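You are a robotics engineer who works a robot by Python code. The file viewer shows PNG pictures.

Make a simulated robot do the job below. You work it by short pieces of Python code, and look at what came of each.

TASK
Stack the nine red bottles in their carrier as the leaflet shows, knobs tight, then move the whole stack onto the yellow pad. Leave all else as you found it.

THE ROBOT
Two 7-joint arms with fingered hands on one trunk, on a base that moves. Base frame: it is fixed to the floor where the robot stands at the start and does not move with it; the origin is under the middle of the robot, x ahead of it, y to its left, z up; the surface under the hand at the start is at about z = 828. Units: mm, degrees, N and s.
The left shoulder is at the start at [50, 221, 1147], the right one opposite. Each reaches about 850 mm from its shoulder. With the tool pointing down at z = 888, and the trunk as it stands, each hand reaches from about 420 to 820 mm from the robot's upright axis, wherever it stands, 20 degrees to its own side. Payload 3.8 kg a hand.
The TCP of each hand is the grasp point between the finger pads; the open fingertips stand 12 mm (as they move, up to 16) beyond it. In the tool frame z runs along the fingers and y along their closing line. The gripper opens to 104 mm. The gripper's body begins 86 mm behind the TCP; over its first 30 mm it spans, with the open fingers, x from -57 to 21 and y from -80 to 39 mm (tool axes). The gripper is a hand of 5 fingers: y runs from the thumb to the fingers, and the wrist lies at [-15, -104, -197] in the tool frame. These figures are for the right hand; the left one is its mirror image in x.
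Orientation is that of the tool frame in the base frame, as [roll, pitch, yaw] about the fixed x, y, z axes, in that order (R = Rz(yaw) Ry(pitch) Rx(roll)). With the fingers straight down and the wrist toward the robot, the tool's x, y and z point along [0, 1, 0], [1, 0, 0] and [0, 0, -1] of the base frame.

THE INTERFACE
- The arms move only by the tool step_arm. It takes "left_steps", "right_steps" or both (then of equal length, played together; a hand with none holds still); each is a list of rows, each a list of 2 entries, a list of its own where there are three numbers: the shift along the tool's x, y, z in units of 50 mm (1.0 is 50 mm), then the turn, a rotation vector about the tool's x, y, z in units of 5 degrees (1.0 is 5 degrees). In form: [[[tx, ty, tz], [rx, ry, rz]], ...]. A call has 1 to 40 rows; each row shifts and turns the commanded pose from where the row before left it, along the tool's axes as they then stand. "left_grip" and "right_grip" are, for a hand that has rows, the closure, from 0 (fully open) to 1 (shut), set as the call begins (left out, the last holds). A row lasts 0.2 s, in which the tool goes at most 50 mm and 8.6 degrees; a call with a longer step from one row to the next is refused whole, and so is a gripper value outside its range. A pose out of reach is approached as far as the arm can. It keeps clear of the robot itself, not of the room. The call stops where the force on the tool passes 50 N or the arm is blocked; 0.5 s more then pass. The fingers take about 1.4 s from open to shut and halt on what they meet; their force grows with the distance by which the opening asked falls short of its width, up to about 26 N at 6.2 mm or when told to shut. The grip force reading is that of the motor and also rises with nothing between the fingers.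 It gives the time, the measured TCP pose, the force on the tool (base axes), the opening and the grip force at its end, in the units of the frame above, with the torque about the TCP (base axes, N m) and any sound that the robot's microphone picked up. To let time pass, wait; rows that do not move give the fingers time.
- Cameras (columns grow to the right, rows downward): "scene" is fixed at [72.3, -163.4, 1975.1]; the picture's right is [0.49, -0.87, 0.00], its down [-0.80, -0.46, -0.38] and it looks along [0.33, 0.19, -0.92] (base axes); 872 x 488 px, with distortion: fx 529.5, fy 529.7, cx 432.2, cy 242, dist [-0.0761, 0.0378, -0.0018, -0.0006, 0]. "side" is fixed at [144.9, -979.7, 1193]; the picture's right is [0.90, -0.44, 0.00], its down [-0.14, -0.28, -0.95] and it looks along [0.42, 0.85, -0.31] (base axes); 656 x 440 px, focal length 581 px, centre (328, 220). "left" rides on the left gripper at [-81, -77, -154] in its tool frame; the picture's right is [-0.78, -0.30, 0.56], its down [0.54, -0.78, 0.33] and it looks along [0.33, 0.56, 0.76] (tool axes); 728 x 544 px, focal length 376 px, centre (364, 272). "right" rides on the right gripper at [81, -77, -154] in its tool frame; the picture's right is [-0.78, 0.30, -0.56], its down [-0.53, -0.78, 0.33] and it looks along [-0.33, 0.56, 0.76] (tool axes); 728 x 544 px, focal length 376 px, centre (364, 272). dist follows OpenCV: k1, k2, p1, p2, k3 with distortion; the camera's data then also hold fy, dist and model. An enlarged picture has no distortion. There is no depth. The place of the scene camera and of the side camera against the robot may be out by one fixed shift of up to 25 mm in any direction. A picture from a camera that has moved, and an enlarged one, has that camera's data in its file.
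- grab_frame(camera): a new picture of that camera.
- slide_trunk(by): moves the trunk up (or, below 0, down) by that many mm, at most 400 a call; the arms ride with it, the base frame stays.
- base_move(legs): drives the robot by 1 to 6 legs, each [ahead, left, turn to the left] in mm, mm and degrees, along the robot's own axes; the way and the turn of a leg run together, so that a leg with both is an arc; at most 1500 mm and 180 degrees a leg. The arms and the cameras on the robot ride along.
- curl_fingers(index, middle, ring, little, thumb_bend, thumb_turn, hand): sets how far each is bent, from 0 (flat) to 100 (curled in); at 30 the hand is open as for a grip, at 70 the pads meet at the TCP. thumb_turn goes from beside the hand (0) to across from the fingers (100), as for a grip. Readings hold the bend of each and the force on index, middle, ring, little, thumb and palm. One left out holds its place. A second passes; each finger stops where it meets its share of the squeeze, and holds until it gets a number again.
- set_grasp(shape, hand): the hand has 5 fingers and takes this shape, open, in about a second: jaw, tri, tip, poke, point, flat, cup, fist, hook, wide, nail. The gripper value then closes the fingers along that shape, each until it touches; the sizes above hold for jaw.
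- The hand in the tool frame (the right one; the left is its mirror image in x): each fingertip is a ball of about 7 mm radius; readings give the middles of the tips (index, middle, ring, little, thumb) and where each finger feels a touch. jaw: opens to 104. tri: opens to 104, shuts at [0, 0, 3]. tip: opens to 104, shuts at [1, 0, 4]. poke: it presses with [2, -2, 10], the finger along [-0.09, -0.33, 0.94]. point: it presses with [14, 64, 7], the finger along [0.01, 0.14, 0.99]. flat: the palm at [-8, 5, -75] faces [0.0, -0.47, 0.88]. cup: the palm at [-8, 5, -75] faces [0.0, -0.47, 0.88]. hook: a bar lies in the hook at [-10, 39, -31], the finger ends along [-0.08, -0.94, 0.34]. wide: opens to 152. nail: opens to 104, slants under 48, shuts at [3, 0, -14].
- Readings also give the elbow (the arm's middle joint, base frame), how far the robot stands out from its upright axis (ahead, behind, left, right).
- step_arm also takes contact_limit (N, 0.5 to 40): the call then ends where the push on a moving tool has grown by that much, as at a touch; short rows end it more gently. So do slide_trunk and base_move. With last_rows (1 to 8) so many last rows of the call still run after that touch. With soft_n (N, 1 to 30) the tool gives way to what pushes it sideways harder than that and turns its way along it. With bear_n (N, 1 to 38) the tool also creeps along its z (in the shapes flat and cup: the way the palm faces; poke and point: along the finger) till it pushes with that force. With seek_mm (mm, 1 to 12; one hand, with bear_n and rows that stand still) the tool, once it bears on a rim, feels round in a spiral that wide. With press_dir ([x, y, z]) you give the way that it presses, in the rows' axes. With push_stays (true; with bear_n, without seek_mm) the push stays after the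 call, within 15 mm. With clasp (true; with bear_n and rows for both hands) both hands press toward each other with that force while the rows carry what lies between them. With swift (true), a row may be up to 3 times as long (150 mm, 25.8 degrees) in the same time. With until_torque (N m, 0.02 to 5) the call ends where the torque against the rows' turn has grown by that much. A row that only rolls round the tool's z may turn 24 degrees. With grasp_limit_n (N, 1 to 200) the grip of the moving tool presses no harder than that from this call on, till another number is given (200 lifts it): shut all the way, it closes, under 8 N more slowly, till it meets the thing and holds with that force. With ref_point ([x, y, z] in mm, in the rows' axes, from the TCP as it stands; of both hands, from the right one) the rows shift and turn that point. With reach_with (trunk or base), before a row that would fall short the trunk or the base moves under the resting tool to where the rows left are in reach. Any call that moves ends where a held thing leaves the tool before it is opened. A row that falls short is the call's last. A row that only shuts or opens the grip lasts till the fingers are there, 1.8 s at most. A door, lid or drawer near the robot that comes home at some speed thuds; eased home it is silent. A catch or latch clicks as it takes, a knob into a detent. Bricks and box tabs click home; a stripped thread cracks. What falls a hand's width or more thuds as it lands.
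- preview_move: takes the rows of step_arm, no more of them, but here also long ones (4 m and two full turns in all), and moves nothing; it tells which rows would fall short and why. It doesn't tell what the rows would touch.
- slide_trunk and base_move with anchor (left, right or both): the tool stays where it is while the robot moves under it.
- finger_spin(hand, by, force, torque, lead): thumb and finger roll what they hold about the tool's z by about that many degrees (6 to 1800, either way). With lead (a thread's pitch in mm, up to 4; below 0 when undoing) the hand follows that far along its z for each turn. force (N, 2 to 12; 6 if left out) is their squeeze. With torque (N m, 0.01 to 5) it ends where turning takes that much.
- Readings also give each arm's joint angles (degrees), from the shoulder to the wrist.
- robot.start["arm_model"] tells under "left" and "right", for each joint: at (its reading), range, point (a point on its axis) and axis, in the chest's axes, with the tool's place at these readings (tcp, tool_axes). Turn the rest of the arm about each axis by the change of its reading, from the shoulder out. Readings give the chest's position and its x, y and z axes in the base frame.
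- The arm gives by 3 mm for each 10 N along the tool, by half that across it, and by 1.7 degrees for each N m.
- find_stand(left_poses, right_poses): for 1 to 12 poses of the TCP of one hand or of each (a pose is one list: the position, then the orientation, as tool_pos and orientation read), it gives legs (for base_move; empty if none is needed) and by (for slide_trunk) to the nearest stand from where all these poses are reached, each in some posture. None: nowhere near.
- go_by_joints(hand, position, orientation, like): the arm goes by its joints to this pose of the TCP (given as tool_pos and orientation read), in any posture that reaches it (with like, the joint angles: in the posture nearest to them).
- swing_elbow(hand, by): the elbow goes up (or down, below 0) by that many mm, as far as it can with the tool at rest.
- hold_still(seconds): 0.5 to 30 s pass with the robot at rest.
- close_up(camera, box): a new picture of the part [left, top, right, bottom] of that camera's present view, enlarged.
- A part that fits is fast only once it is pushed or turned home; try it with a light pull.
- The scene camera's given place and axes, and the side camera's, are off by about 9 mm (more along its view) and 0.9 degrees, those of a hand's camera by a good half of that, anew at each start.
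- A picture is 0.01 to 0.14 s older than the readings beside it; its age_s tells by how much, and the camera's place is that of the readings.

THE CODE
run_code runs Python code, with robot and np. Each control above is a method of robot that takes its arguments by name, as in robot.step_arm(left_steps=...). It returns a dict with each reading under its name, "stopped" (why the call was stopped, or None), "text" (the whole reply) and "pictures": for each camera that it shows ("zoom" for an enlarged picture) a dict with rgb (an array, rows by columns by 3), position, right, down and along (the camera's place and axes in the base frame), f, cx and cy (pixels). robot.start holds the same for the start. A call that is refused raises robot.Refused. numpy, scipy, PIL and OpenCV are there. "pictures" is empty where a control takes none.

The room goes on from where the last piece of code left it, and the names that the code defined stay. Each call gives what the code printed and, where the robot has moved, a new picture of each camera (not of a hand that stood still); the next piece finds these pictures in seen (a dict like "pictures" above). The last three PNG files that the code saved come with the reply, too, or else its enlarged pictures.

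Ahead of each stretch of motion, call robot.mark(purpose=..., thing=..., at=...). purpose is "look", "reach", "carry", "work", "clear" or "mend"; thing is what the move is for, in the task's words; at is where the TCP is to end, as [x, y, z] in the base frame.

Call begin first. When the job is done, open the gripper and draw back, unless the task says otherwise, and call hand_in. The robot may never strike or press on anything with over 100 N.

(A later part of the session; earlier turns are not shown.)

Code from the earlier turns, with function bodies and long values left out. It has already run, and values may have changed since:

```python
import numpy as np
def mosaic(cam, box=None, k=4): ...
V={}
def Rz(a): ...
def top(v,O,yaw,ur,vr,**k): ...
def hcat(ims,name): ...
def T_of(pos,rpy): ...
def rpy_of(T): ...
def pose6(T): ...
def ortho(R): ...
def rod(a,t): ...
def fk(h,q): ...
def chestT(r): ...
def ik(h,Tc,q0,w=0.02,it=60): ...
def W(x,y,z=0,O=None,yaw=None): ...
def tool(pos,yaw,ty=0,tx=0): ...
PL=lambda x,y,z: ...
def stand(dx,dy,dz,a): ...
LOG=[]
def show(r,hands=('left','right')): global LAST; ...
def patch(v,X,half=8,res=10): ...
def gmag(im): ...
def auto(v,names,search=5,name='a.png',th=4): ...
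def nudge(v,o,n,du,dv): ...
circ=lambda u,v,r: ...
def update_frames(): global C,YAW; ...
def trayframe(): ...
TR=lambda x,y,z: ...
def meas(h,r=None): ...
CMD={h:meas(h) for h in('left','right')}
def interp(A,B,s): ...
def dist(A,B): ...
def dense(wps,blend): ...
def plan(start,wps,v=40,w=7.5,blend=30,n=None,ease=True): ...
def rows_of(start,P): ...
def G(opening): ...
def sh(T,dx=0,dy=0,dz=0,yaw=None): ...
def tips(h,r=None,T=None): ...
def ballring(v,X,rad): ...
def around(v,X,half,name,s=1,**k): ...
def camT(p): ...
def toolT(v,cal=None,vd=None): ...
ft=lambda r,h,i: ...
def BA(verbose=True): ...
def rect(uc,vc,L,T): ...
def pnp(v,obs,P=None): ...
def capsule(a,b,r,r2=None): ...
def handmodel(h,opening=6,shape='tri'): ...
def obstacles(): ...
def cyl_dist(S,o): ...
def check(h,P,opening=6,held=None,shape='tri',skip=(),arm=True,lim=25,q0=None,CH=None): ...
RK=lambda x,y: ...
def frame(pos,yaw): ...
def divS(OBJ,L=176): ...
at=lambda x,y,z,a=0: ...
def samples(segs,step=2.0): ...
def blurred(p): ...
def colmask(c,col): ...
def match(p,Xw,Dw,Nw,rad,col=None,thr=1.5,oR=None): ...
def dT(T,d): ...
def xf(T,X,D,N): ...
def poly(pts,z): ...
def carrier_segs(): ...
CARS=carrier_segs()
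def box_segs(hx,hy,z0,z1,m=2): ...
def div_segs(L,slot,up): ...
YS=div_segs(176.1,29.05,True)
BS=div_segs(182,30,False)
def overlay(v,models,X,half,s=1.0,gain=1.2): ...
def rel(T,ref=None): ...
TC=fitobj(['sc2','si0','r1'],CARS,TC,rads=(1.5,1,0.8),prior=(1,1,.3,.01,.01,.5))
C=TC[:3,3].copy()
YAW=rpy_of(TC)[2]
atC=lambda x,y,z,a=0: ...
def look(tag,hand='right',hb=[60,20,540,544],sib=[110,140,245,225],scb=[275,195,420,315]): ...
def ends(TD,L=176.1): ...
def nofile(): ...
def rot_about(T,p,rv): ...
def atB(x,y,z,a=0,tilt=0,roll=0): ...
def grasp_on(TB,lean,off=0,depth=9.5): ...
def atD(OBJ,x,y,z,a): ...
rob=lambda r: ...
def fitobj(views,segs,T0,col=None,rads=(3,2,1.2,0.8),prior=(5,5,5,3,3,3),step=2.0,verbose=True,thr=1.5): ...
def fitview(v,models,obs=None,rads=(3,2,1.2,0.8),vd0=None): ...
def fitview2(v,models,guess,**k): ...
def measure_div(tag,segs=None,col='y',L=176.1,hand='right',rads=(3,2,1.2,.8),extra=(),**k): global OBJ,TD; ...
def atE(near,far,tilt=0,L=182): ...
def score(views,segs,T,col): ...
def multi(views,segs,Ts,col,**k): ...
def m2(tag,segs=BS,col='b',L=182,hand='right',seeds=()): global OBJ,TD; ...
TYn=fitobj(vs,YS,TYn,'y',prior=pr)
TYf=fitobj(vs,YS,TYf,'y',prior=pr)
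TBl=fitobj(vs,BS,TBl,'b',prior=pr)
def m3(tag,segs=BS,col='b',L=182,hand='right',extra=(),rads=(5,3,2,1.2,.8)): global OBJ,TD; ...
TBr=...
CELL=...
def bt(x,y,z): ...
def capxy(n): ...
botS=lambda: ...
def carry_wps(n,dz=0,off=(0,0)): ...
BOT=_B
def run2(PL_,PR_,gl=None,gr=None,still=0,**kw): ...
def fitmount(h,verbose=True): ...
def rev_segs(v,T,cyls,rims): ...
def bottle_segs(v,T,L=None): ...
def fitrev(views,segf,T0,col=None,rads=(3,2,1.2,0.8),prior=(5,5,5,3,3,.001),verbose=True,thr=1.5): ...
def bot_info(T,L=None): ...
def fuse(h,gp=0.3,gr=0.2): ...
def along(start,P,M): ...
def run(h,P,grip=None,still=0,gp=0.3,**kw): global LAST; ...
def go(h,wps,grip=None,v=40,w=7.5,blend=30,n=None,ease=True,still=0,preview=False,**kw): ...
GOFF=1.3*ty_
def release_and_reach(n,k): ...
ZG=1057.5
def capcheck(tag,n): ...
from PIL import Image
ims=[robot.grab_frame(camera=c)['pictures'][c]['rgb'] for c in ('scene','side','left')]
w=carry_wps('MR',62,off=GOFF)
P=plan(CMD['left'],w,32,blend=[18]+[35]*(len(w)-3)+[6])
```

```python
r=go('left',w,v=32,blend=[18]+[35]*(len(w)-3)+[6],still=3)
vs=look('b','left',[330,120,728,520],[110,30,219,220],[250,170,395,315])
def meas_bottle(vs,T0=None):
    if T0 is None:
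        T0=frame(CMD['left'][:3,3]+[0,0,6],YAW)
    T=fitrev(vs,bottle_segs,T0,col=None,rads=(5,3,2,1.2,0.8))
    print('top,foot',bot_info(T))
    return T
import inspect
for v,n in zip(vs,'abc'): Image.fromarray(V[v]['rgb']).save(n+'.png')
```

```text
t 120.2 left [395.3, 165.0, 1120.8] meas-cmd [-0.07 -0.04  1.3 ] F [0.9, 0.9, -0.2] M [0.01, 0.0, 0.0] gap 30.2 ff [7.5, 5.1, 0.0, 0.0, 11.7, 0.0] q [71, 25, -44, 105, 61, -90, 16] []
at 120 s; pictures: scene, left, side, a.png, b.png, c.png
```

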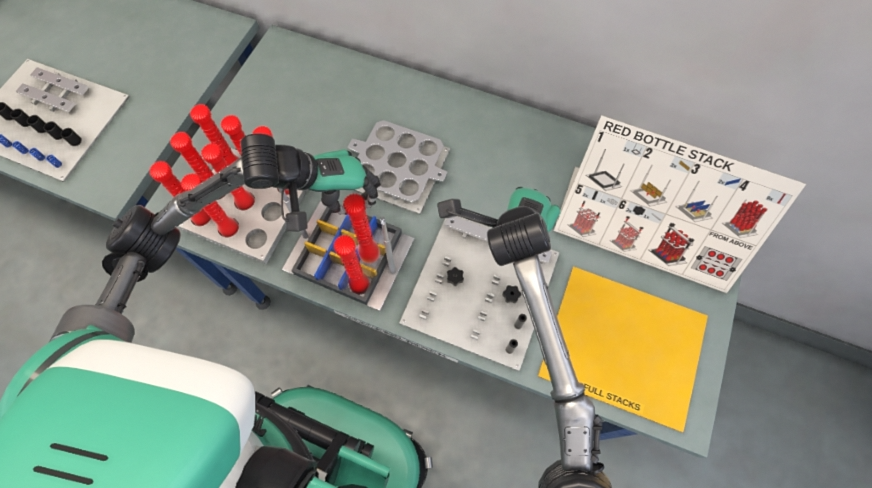

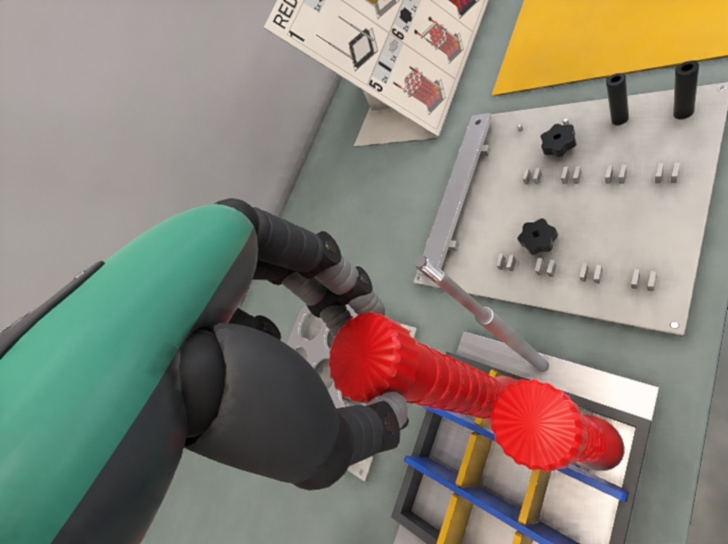

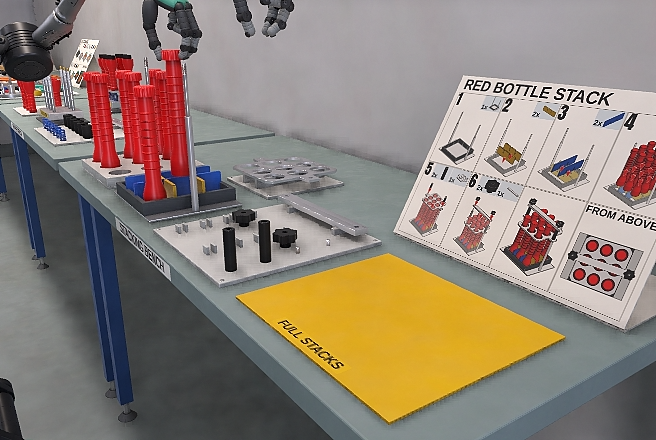

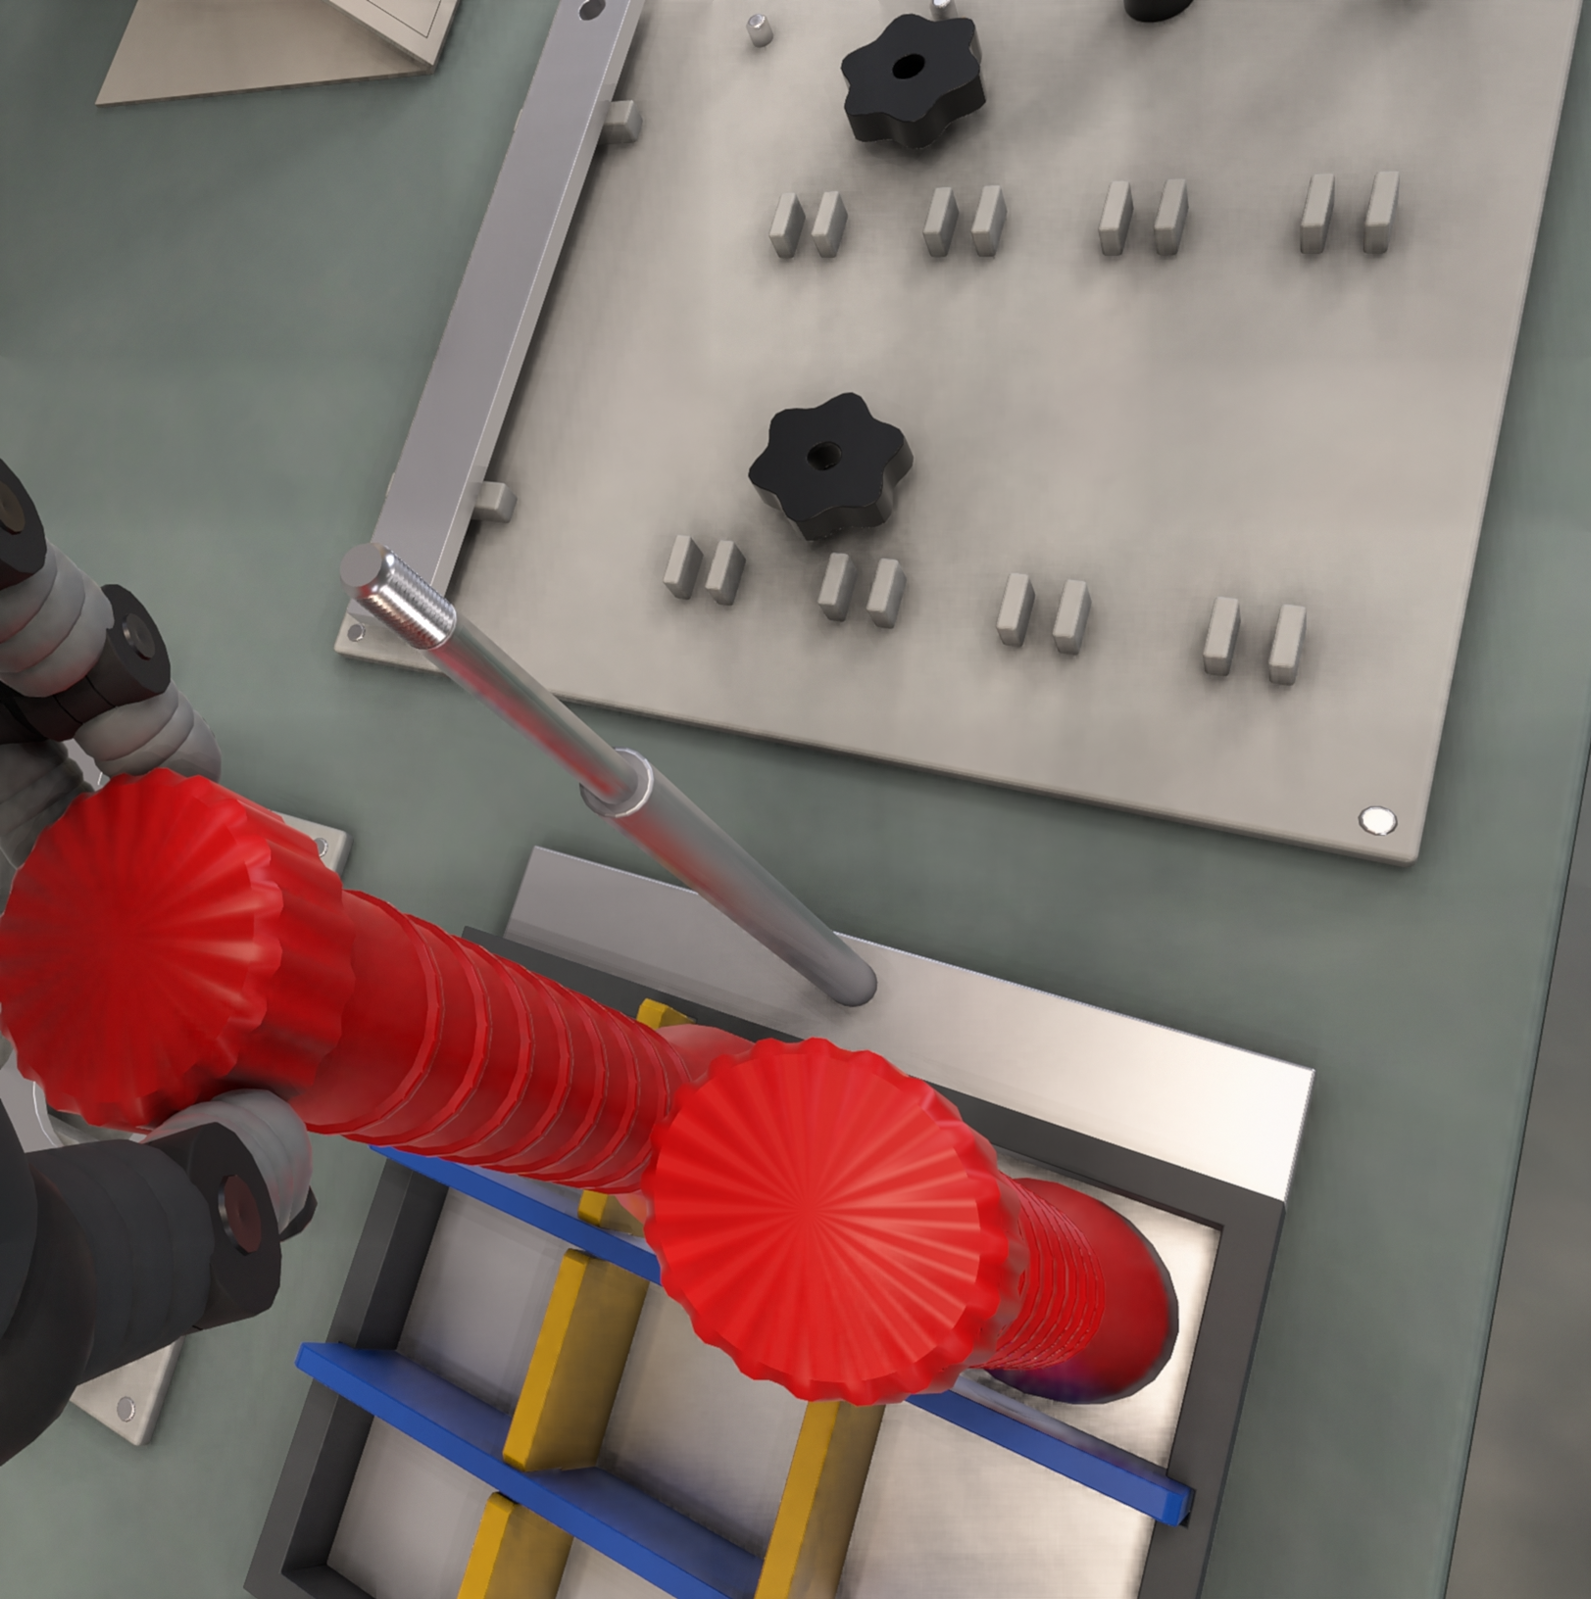

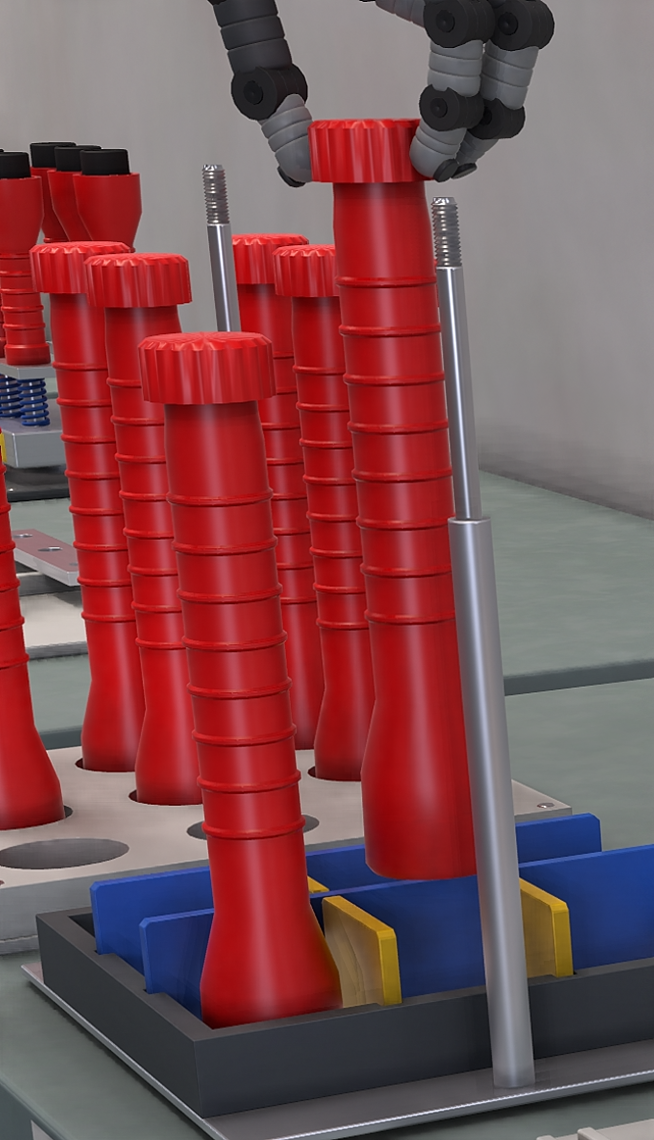

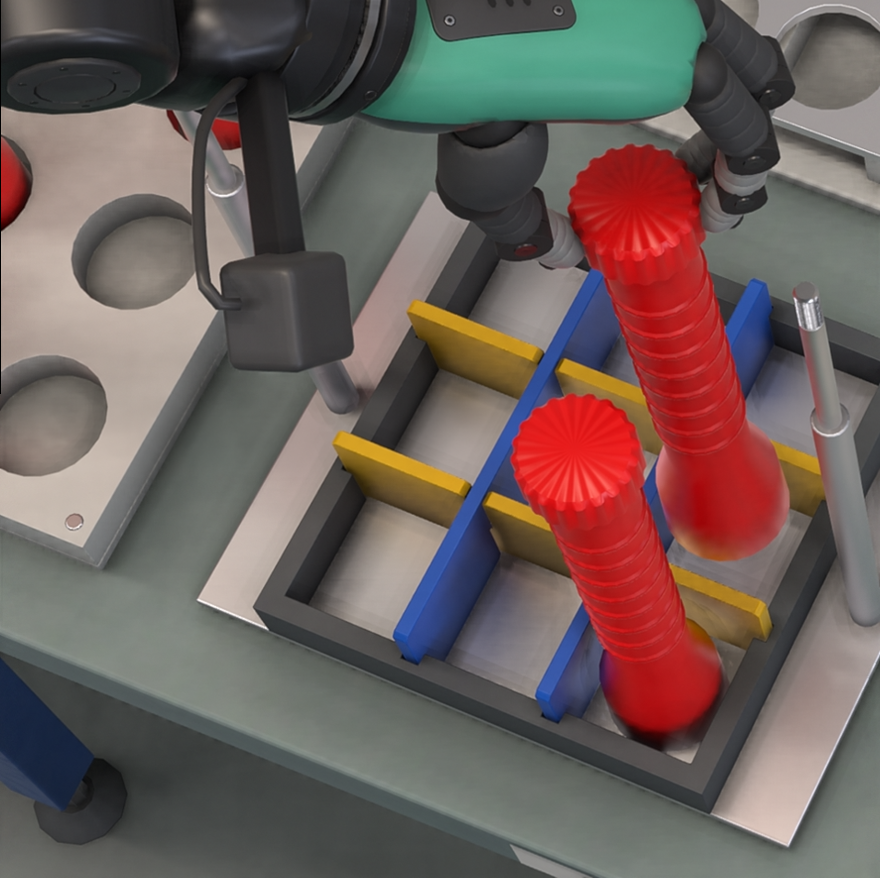

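```python
T=meas_bottle(['sib','scb'])
ims=[overlay(v,[(bottle_segs(v,T),T)],(T@[0,0,-120,1])[:3],(200,420 if v=='sib' else 300),s=1.0) for v in('sib','scb')]
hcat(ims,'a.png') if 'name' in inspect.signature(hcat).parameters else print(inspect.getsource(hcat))
print(rel(CMD['left']))
```

```text
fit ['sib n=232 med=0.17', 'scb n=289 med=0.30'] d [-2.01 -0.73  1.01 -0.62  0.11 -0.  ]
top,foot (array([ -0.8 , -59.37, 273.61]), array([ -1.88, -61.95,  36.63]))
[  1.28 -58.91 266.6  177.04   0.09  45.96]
at 120 s; pictures: a.png
```

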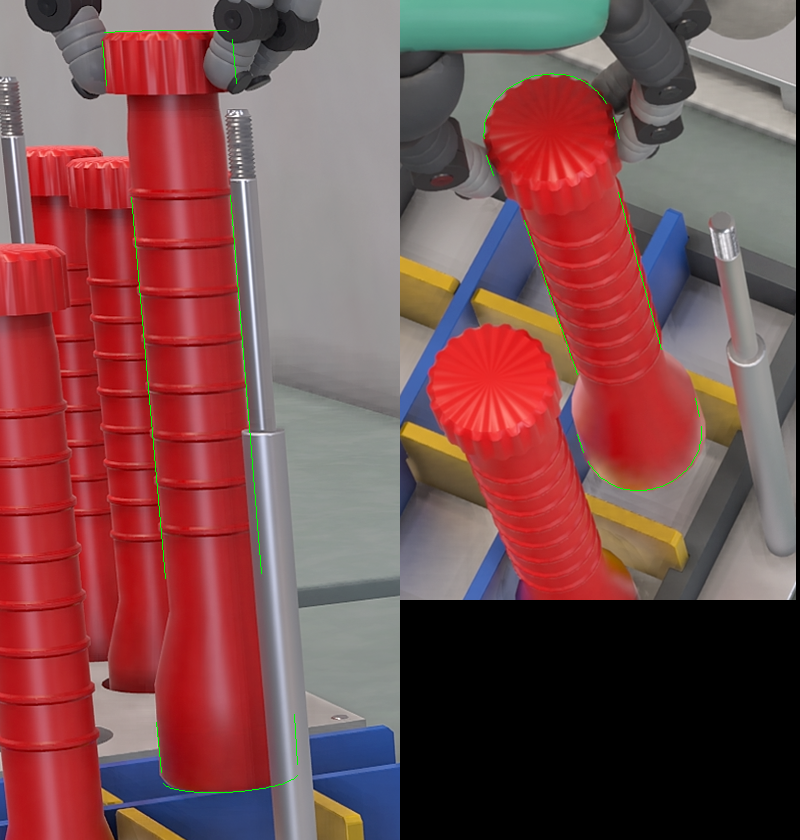

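```python
ZF=827.2-C[2]
def lower1(n,T,gap=3.0,v=22):
    tp,ft=bot_info(T); e=np.array(CELL[n])-ft[:2]; h=ft[2]-ZF
    d=Rz(YAW)@np.r_[e,0]; print('shift',e,'height',h)
    A=sh(CMD['left'],d[0],d[1],-min(8,max(1,ft[2]-28))); B=sh(CMD['left'],d[0],d[1],-(h-gap))
    P=[A]+plan(A,[B],v)
    r=run('left',P,still=1,gp=0.0)
    return sh(T,d[0],d[1],-(h-gap))
Tp=lower1('MR',T)
vs=look('b','left',None,[110,30,219,220],[250,170,395,315])
T=meas_bottle(['sib','scb'],Tp)
def ovb(T,vs=('sib','scb')):
    hcat([overlay(v,[(bottle_segs(v,T),T)],(T@[0,0,-120,1])[:3],(200,420 if v=='sib' else 300),s=1.0) for v in vs],'a.png')
ovb(T)
```

```text
shift [1.88 3.85] height 62.73736370364446
 t 122.0 left [396.2, 169.7, 1059.1] meas-cmd [-0.02  0.47 -1.05] F [0.3, -0.4, 0.3] M [0.0, -0.01, -0.03] gap 29.4 ff [6.4, 5.1, 0.1, 0.0, 11.2, 0.0] q [63, 28, -46, 107, 57, -84, 14] []
  fit ['sib n=149 med=0.17', 'scb n=271 med=0.26'] d [ 0.76  0.84 -0.44  0.2   0.58 -0.  ]
top,foot (array([  1.36, -54.6 , 213.43]), array([ -2.01, -56.07, -23.54]))
at 122 s; pictures: scene, left, side, a.png
```

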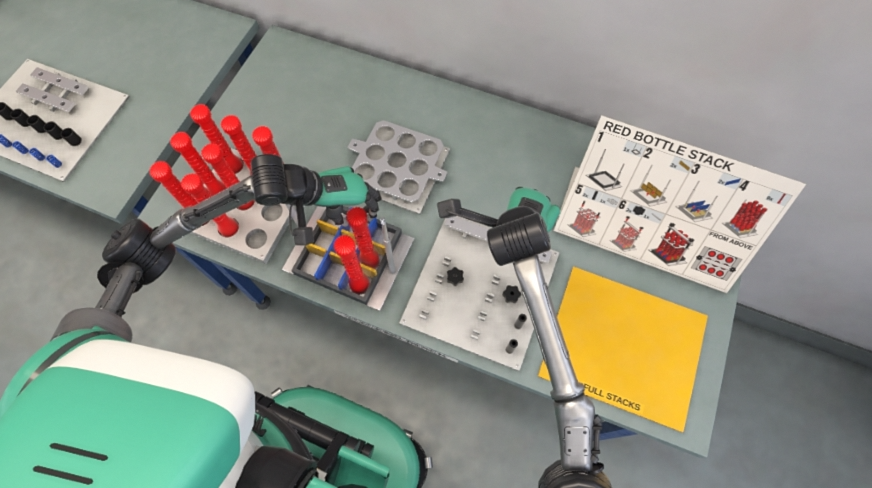

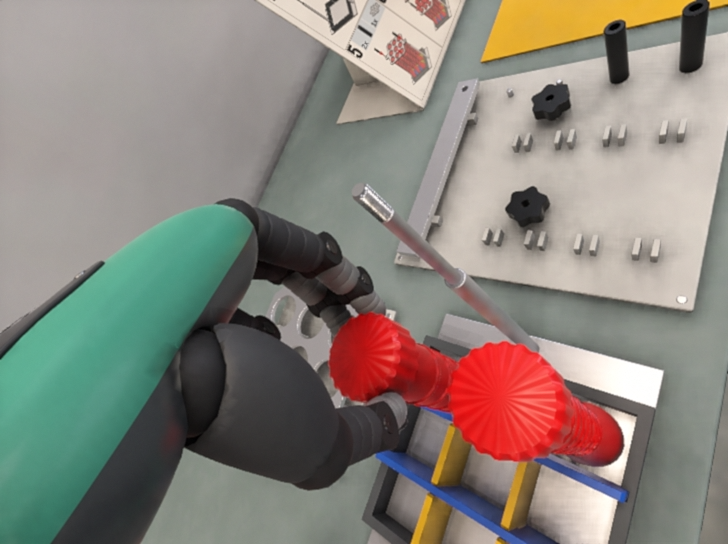

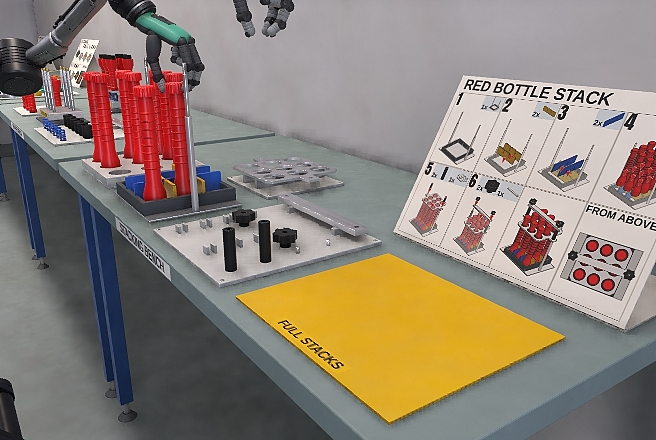

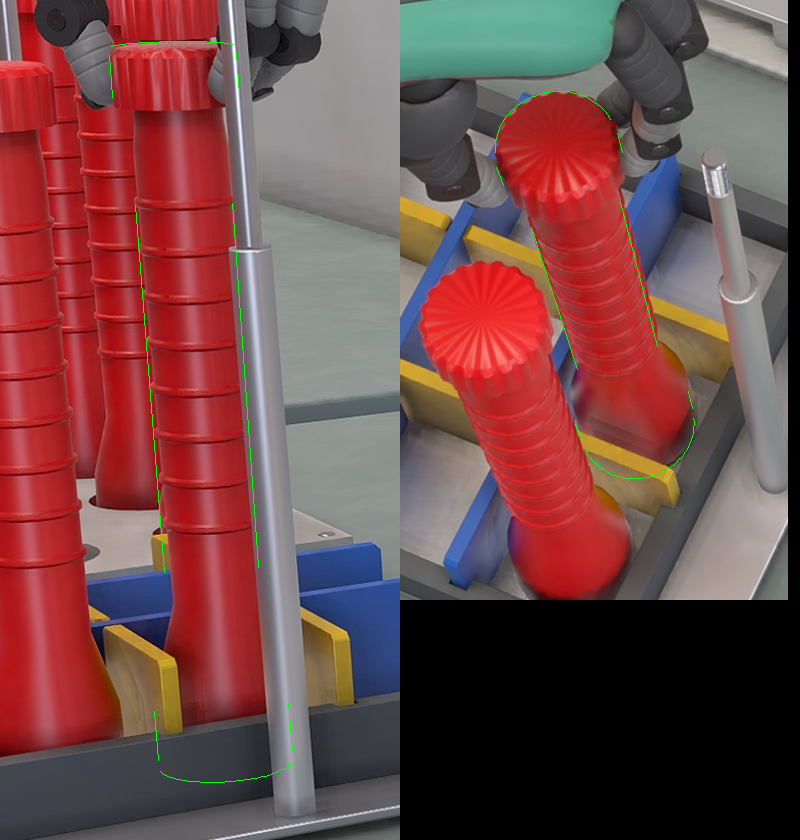

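```python
def touch_down(d=3.5,dx=0,dy=0):
    s=Rz(YAW)@np.array([dx,dy,0])
    return run('left',[sh(CMD['left'],s[0],s[1],-d*0.6),sh(CMD['left'],s[0],s[1],-d)],still=1,gp=0.0,contact_limit=3)
r=touch_down(3.3,0,-0.5)
print(r['stopped'])
```

```text
t 122.8 left [395.3, 169.5, 1055.9] meas-cmd [-1.04  0.76 -0.95] F [0.2, 0.5, 2.5] M [-0.02, 0.01, -0.02] gap 29.6 ff [6.5, 5.1, 0.1, 0.0, 11.5, 0.0] q [63, 28, -46, 107, 57, -83, 15] []
None
at 123 s; pictures: scene, side
```

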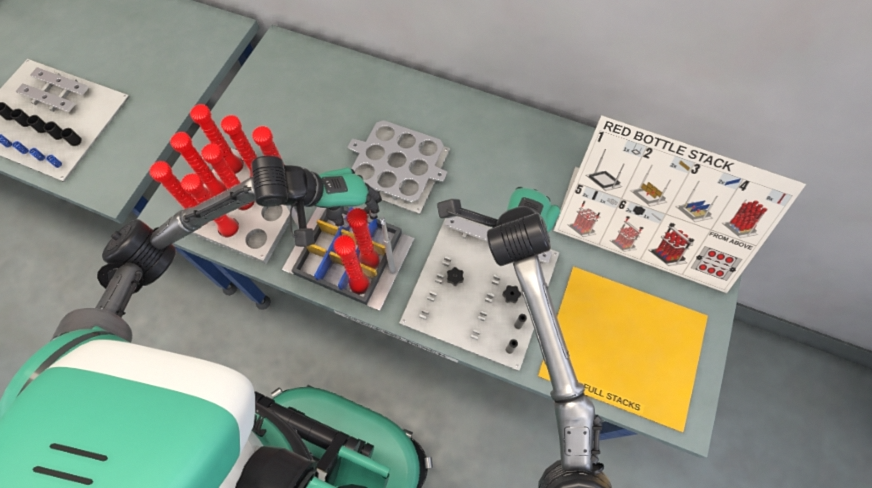

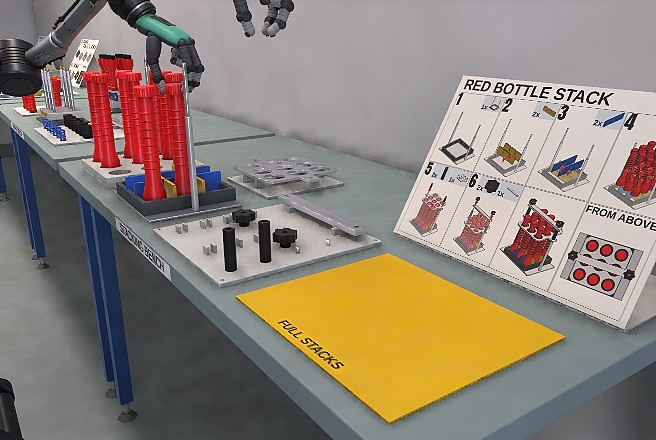

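```python
BOT['cMR']=(W(*CELL['MR'])[:2],827,1064,19.5)
def reach_path(n):
    x0,y0=capxy(n)+GOFF
    P=plan(CMD['left'],[sh(CMD['left'],dz=1133-CMD['left'][2,3]),bt(x0,y0,1133),bt(x0,y0,1085),bt(x0,y0,ZG)],38,blend=[40,40,5])
    P=P[:-1]; P=[T for T in P if not (T[2,3]<1075 and dist(T,bt(x0,y0,ZG))[0]<30)]
    P+=[bt(x0,y0,z) for z in(1072,1062,ZG)]
    return P
P=reach_path('FR')
check('left',[CMD['left']]+P,51,arm=True,lim=15,skip=('botFR',))
for T_ in P: print(np.round(rel(T_)[:3]),end=' ')
```

```text
check left rows 15 joint margin 29 q_end [ 72.  53. -49.  79.  89. -73. -26.] [((4.7, 0.7), ('thumb', 'cMR')), ((5.4, 0.7), ('fingers', 'cMR'))]
[  3. -55. 218.] [  3. -55. 248.] [  9. -37. 276.] [ 21.  -4. 280.] [ 33.  30. 280.] [ 45.  64. 280.] [ 57.  97. 280.] [ 68. 131. 280.] [ 80. 165. 280.] [ 92. 198. 275.] [ 96. 210. 245.] [ 96. 210. 218.] [ 96. 210. 208.] [ 96. 210. 204.]
at 123 s; pictures: none, as the robot has not moved
```

```python
r=release_and_reach('FR',3)
vs=look('b','left',[240,250,560,500],[110,30,219,220],[250,170,395,315])
def capfit(n,vs=('sib','scb'),z=1064.3):
    T0=frame(np.r_[W(*CELL[n])[:2],z],YAW)
    segf=lambda v,T: rev_segs(v,T,[(19.6,-3,-16)],[(19.0,-0.5,'far')])
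    T=fitrev(vs,segf,T0,None,rads=(4,2,1.2,0.8),prior=(5,5,0.3,.001,.001,.001),verbose=False)
    print(n,'cap at',bot_info(T)[0],'err',bot_info(T)[0][:2]-CELL[n]); return T,segf
ims=[]
for n in('NR','MR'):
    T,sf=capfit(n); ims+=[overlay(v,[(sf(v,T),T)],T[:3,3],110,s=1.5) for v in('sib','scb')]
hcat(ims,'a.png'); Image.fromarray(V['lb']['rgb']).save('b.png')
```

```text
t 124.4 left [395.7, 168.8, 1055.7] meas-cmd [-0.64  0.06 -1.15] F [-0.4, 0.4, 0.0] M [-0.03, -0.02, 0.0] gap 50.2 ff [0.0, 0.0, 0.0, 0.1, 0.0, 0.0] q [63, 28, -46, 107, 57, -83, 15] []
  check left rows 13 joint margin 99 q_end [ 63.  28. -46. 107.  57. -83.  15.] [((5.1, 0.0), ('thumb', 'cMR')), ((6.2, 0.0), ('fingers', 'cMR'))]
 t 127.6 left [456.0, 444.0, 1057.0] meas-cmd [ 0.09 -0.14 -0.5 ] F [-0.1, 0.8, -0.5] M [0.03, 0.0, 0.01] gap 50.2 ff [0.1, 0.0, 0.0, 0.0, 0.0, 0.0] q [62, 45, -29, 79, 76, -82, -27] []
NR cap at [-59.7  -58.85 211.14] err [ 0.3  -0.75]
MR cap at [  0.43 -55.87 211.15] err [0.43 2.23]
at 128 s; pictures: scene, left, side, a.png, b.png
```

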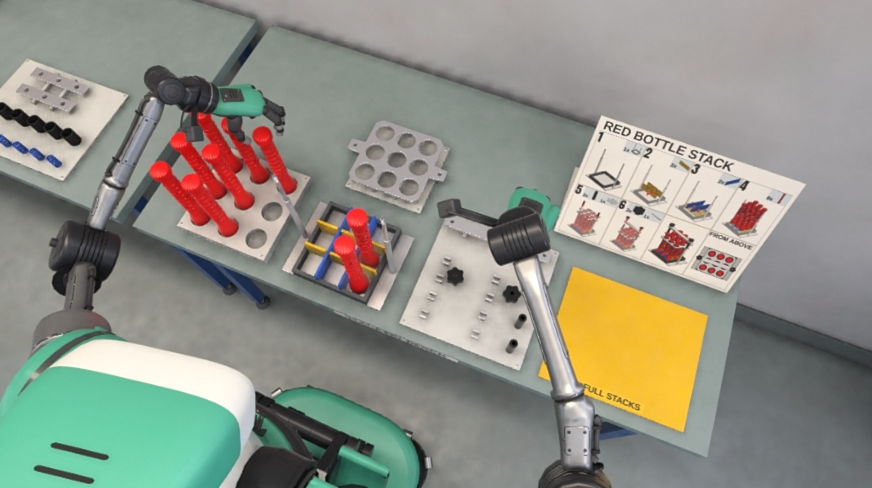

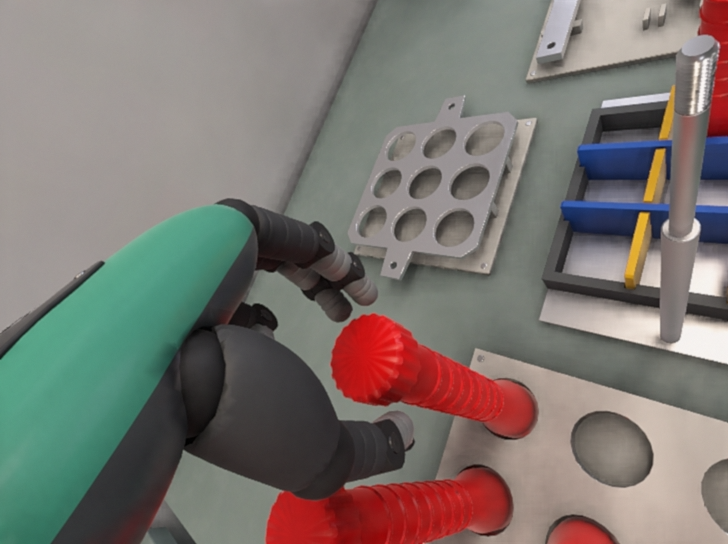

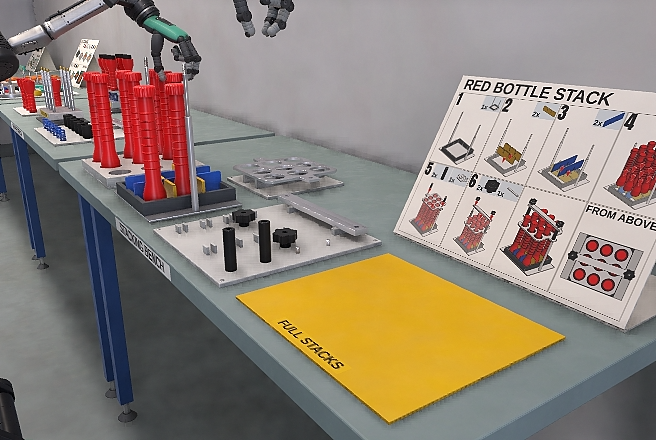

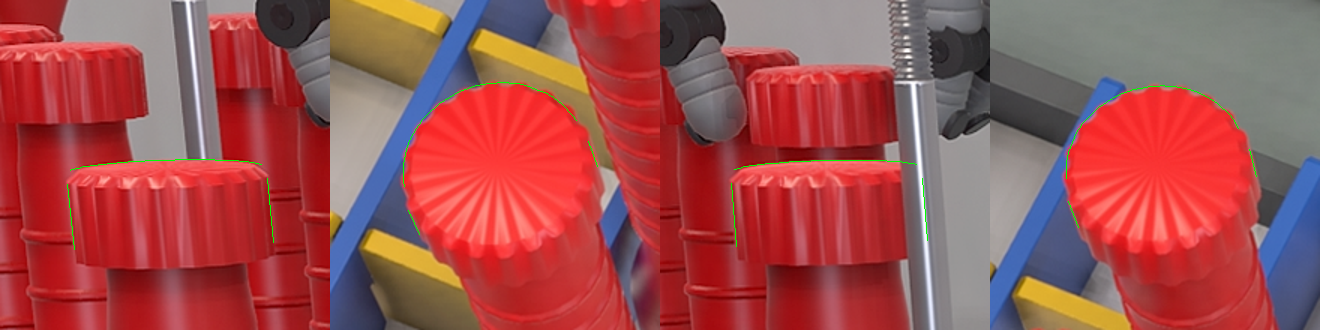

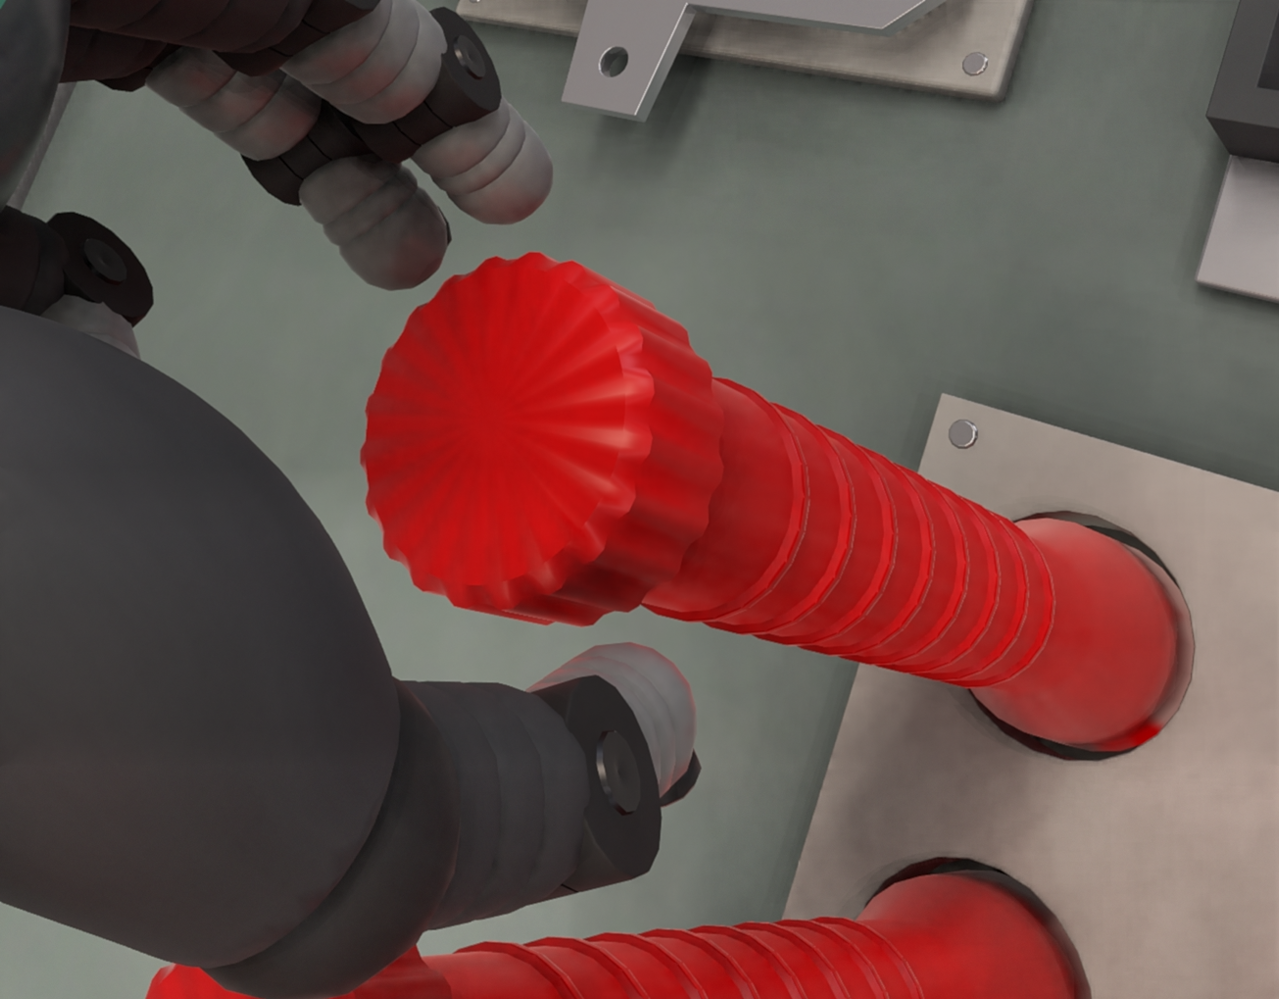

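```python
def grab_and_carry(n,k,w=None,blend=None,v=32):
    w=carry_wps(n,62,off=GOFF) if w is None else w
    bl=blend or [18]+[35]*(len(w)-3)+[6]
    P=plan(CMD['left'],w,v,blend=bl)
    check('left',[CMD['left']]+P,39,held=botS(),lim=15)
    go('left',[],grip=1,still=5,grasp_limit_n=12)
    robot.mark(purpose="carry",thing="red bottle %d"%k,at=list(bt(*(np.array(CELL[n])+GOFF),ZG)[:3,3]))
    ff=LAST['left_finger forces']
    if 28<LAST['left_finger_gap']<34 and ff[4]>8 and min(ff[:2])>2:
        go('left',w,v=v,blend=bl,still=3); return True
    print('grip looks odd'); return False
w=carry_wps('FR',62,off=GOFF); P=plan(CMD['left'],w,32,blend=[18]+[35]*(len(w)-3)+[6])
check('left',[CMD['left']]+P,39,held=botS(),lim=25)
for T_ in P: print(np.round(rel(T_)[:3]),end=' ')
```

```text
check left rows 14 joint margin 29 q_end [ 85.  28. -60.  89.  72. -76.  12.] []
[ 96. 210. 216.] [ 96. 211. 242.] [ 94. 207. 271.] [ 87. 179. 276.] [ 78. 149. 276.] [ 68. 120. 276.] [ 64.  90. 276.] [ 63.  60. 276.] [ 62.  29. 276.] [ 62.  -1. 276.] [ 62. -32. 276.] [ 61. -56. 276.] [ 61. -59. 266.]
at 128 s; pictures: none, as the robot has not moved
```

```python
if grab_and_carry('FR',3):
    vs=look('b','left',[300,250,600,500],[120,30,229,220],[270,150,415,315])
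    T=meas_bottle(['sib','scb']); ovb(T)
    Image.fromarray(V['lb']['rgb']).save('b.png')
```

```text
check left rows 14 joint margin 29 q_end [ 85.  28. -60.  89.  72. -76.  12.] []
 t 129.7 left [455.8, 443.9, 1057.1] meas-cmd [-0.13 -0.2  -0.25] F [-0.1, -0.4, -0.8] M [-0.01, 0.0, -0.02] gap 28.8 ff [7.1, 3.5, 0.0, 0.0, 10.6, 0.0] q [62, 45, -29, 79, 76, -82, -27] []
 t 133.1 left [455.5, 172.4, 1118.7] meas-cmd [ 0.6  -0.17 -0.8 ] F [0.2, 0.4, -1.5] M [-0.01, 0.02, 0.01] gap 27.2 ff [7.7, 5.2, 0.0, 0.1, 12.4, 0.0] q [74, 20, -44, 89, 60, -86, 7] []
  fit ['sib n=267 med=0.38', 'scb n=279 med=0.23'] d [-2.28  0.08  0.28  0.74 -0.45 -0.  ]
top,foot (array([ 59.23, -58.6 , 272.17]), array([ 61.13, -55.89,  35.19]))
at 133 s; pictures: scene, left, side, a.png, b.png
```

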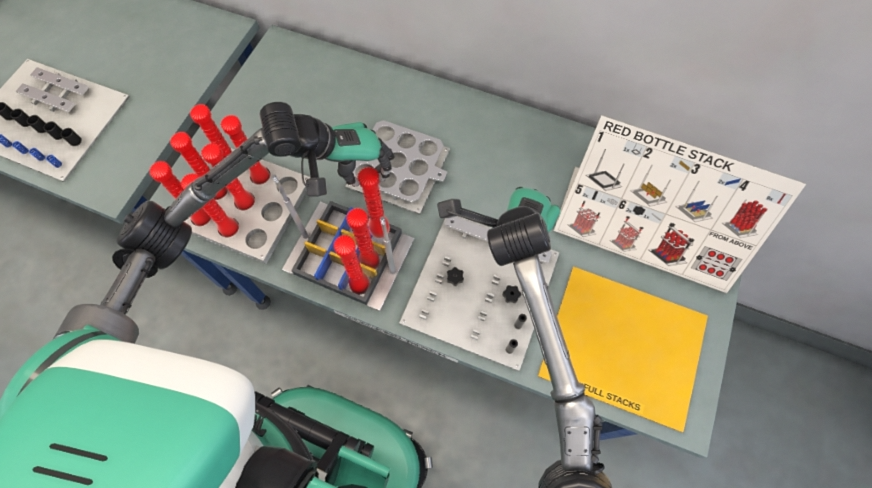

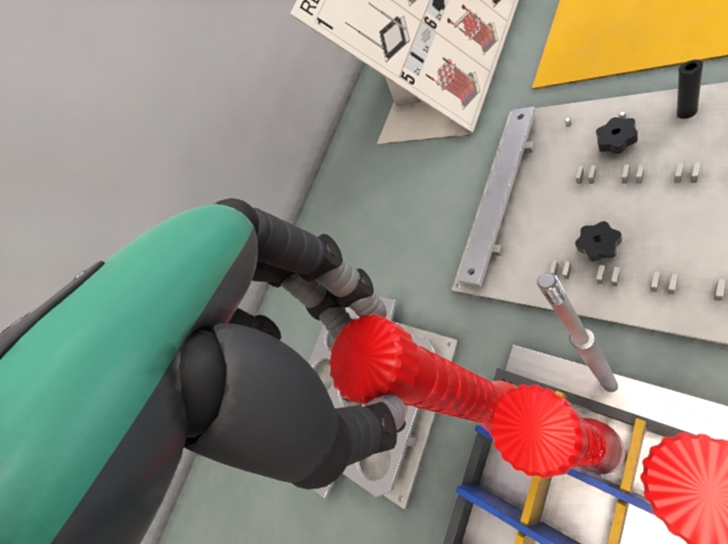

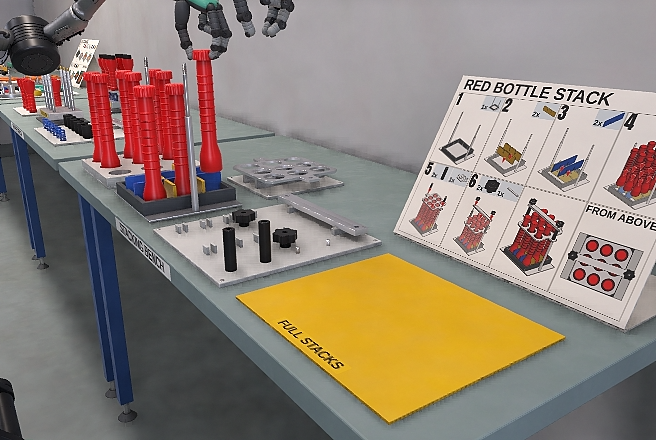

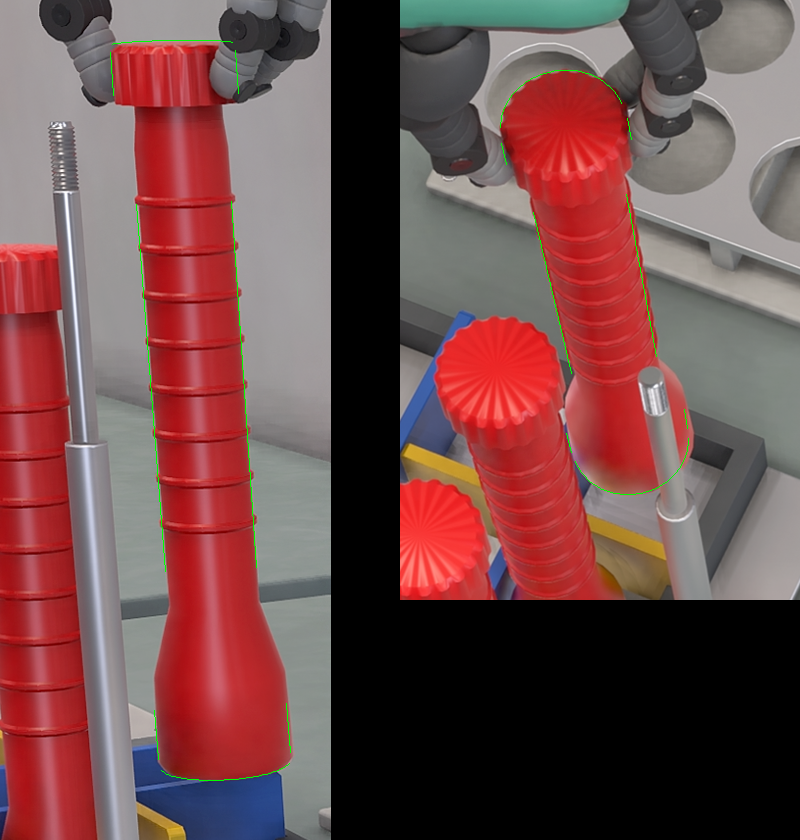

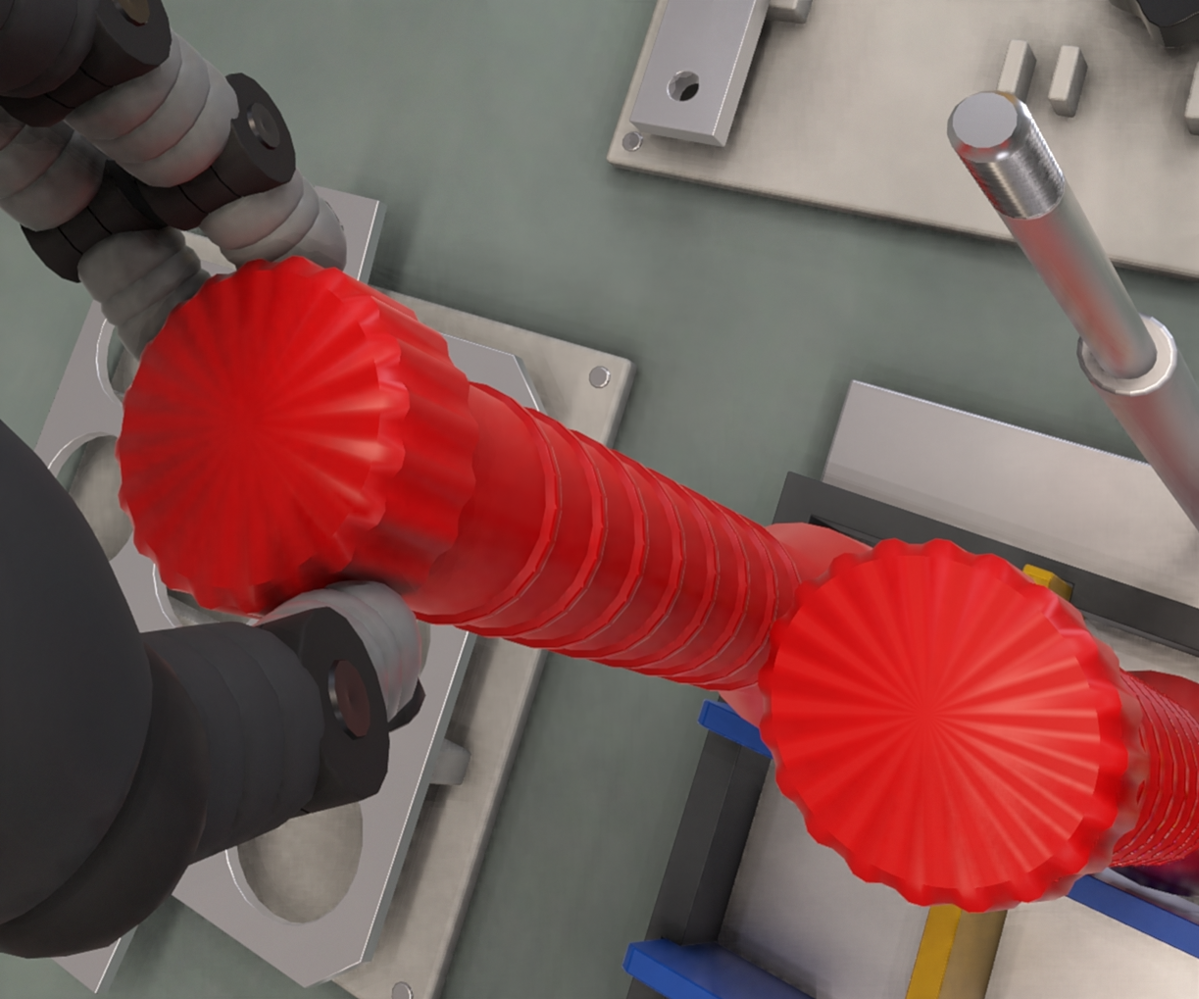

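```python
V['lc']=mosaic('left',[380,200,728,544],4)
MODS=[(CARS,TC),(YS,TYn),(YS,TYf),(BS,TBl),(BS,TBr)]
Tt=fitview2('lc',MODS,CMD['left']); print(rel(Tt),rel(CMD['left']),V['lc']['vd'])
overlay('lc',MODS,W(20,-30,860),(600,600),s=0.8).save('a.png')
```

```text
  view lc vd [-1.13 -0.25 -1.2   0.    0.06  0.04] n 894 med 0.15
  view lc vd [-1.12 -0.27 -1.19  0.    0.06  0.04] n 894 med 0.14
[ 61.11 -59.12 264.69 177.09   0.08  45.94] [ 61.47 -58.97 265.89 177.04   0.09  45.96] [-1.12 -0.27 -1.19  0.    0.06  0.04]
at 133 s; pictures: a.png
```

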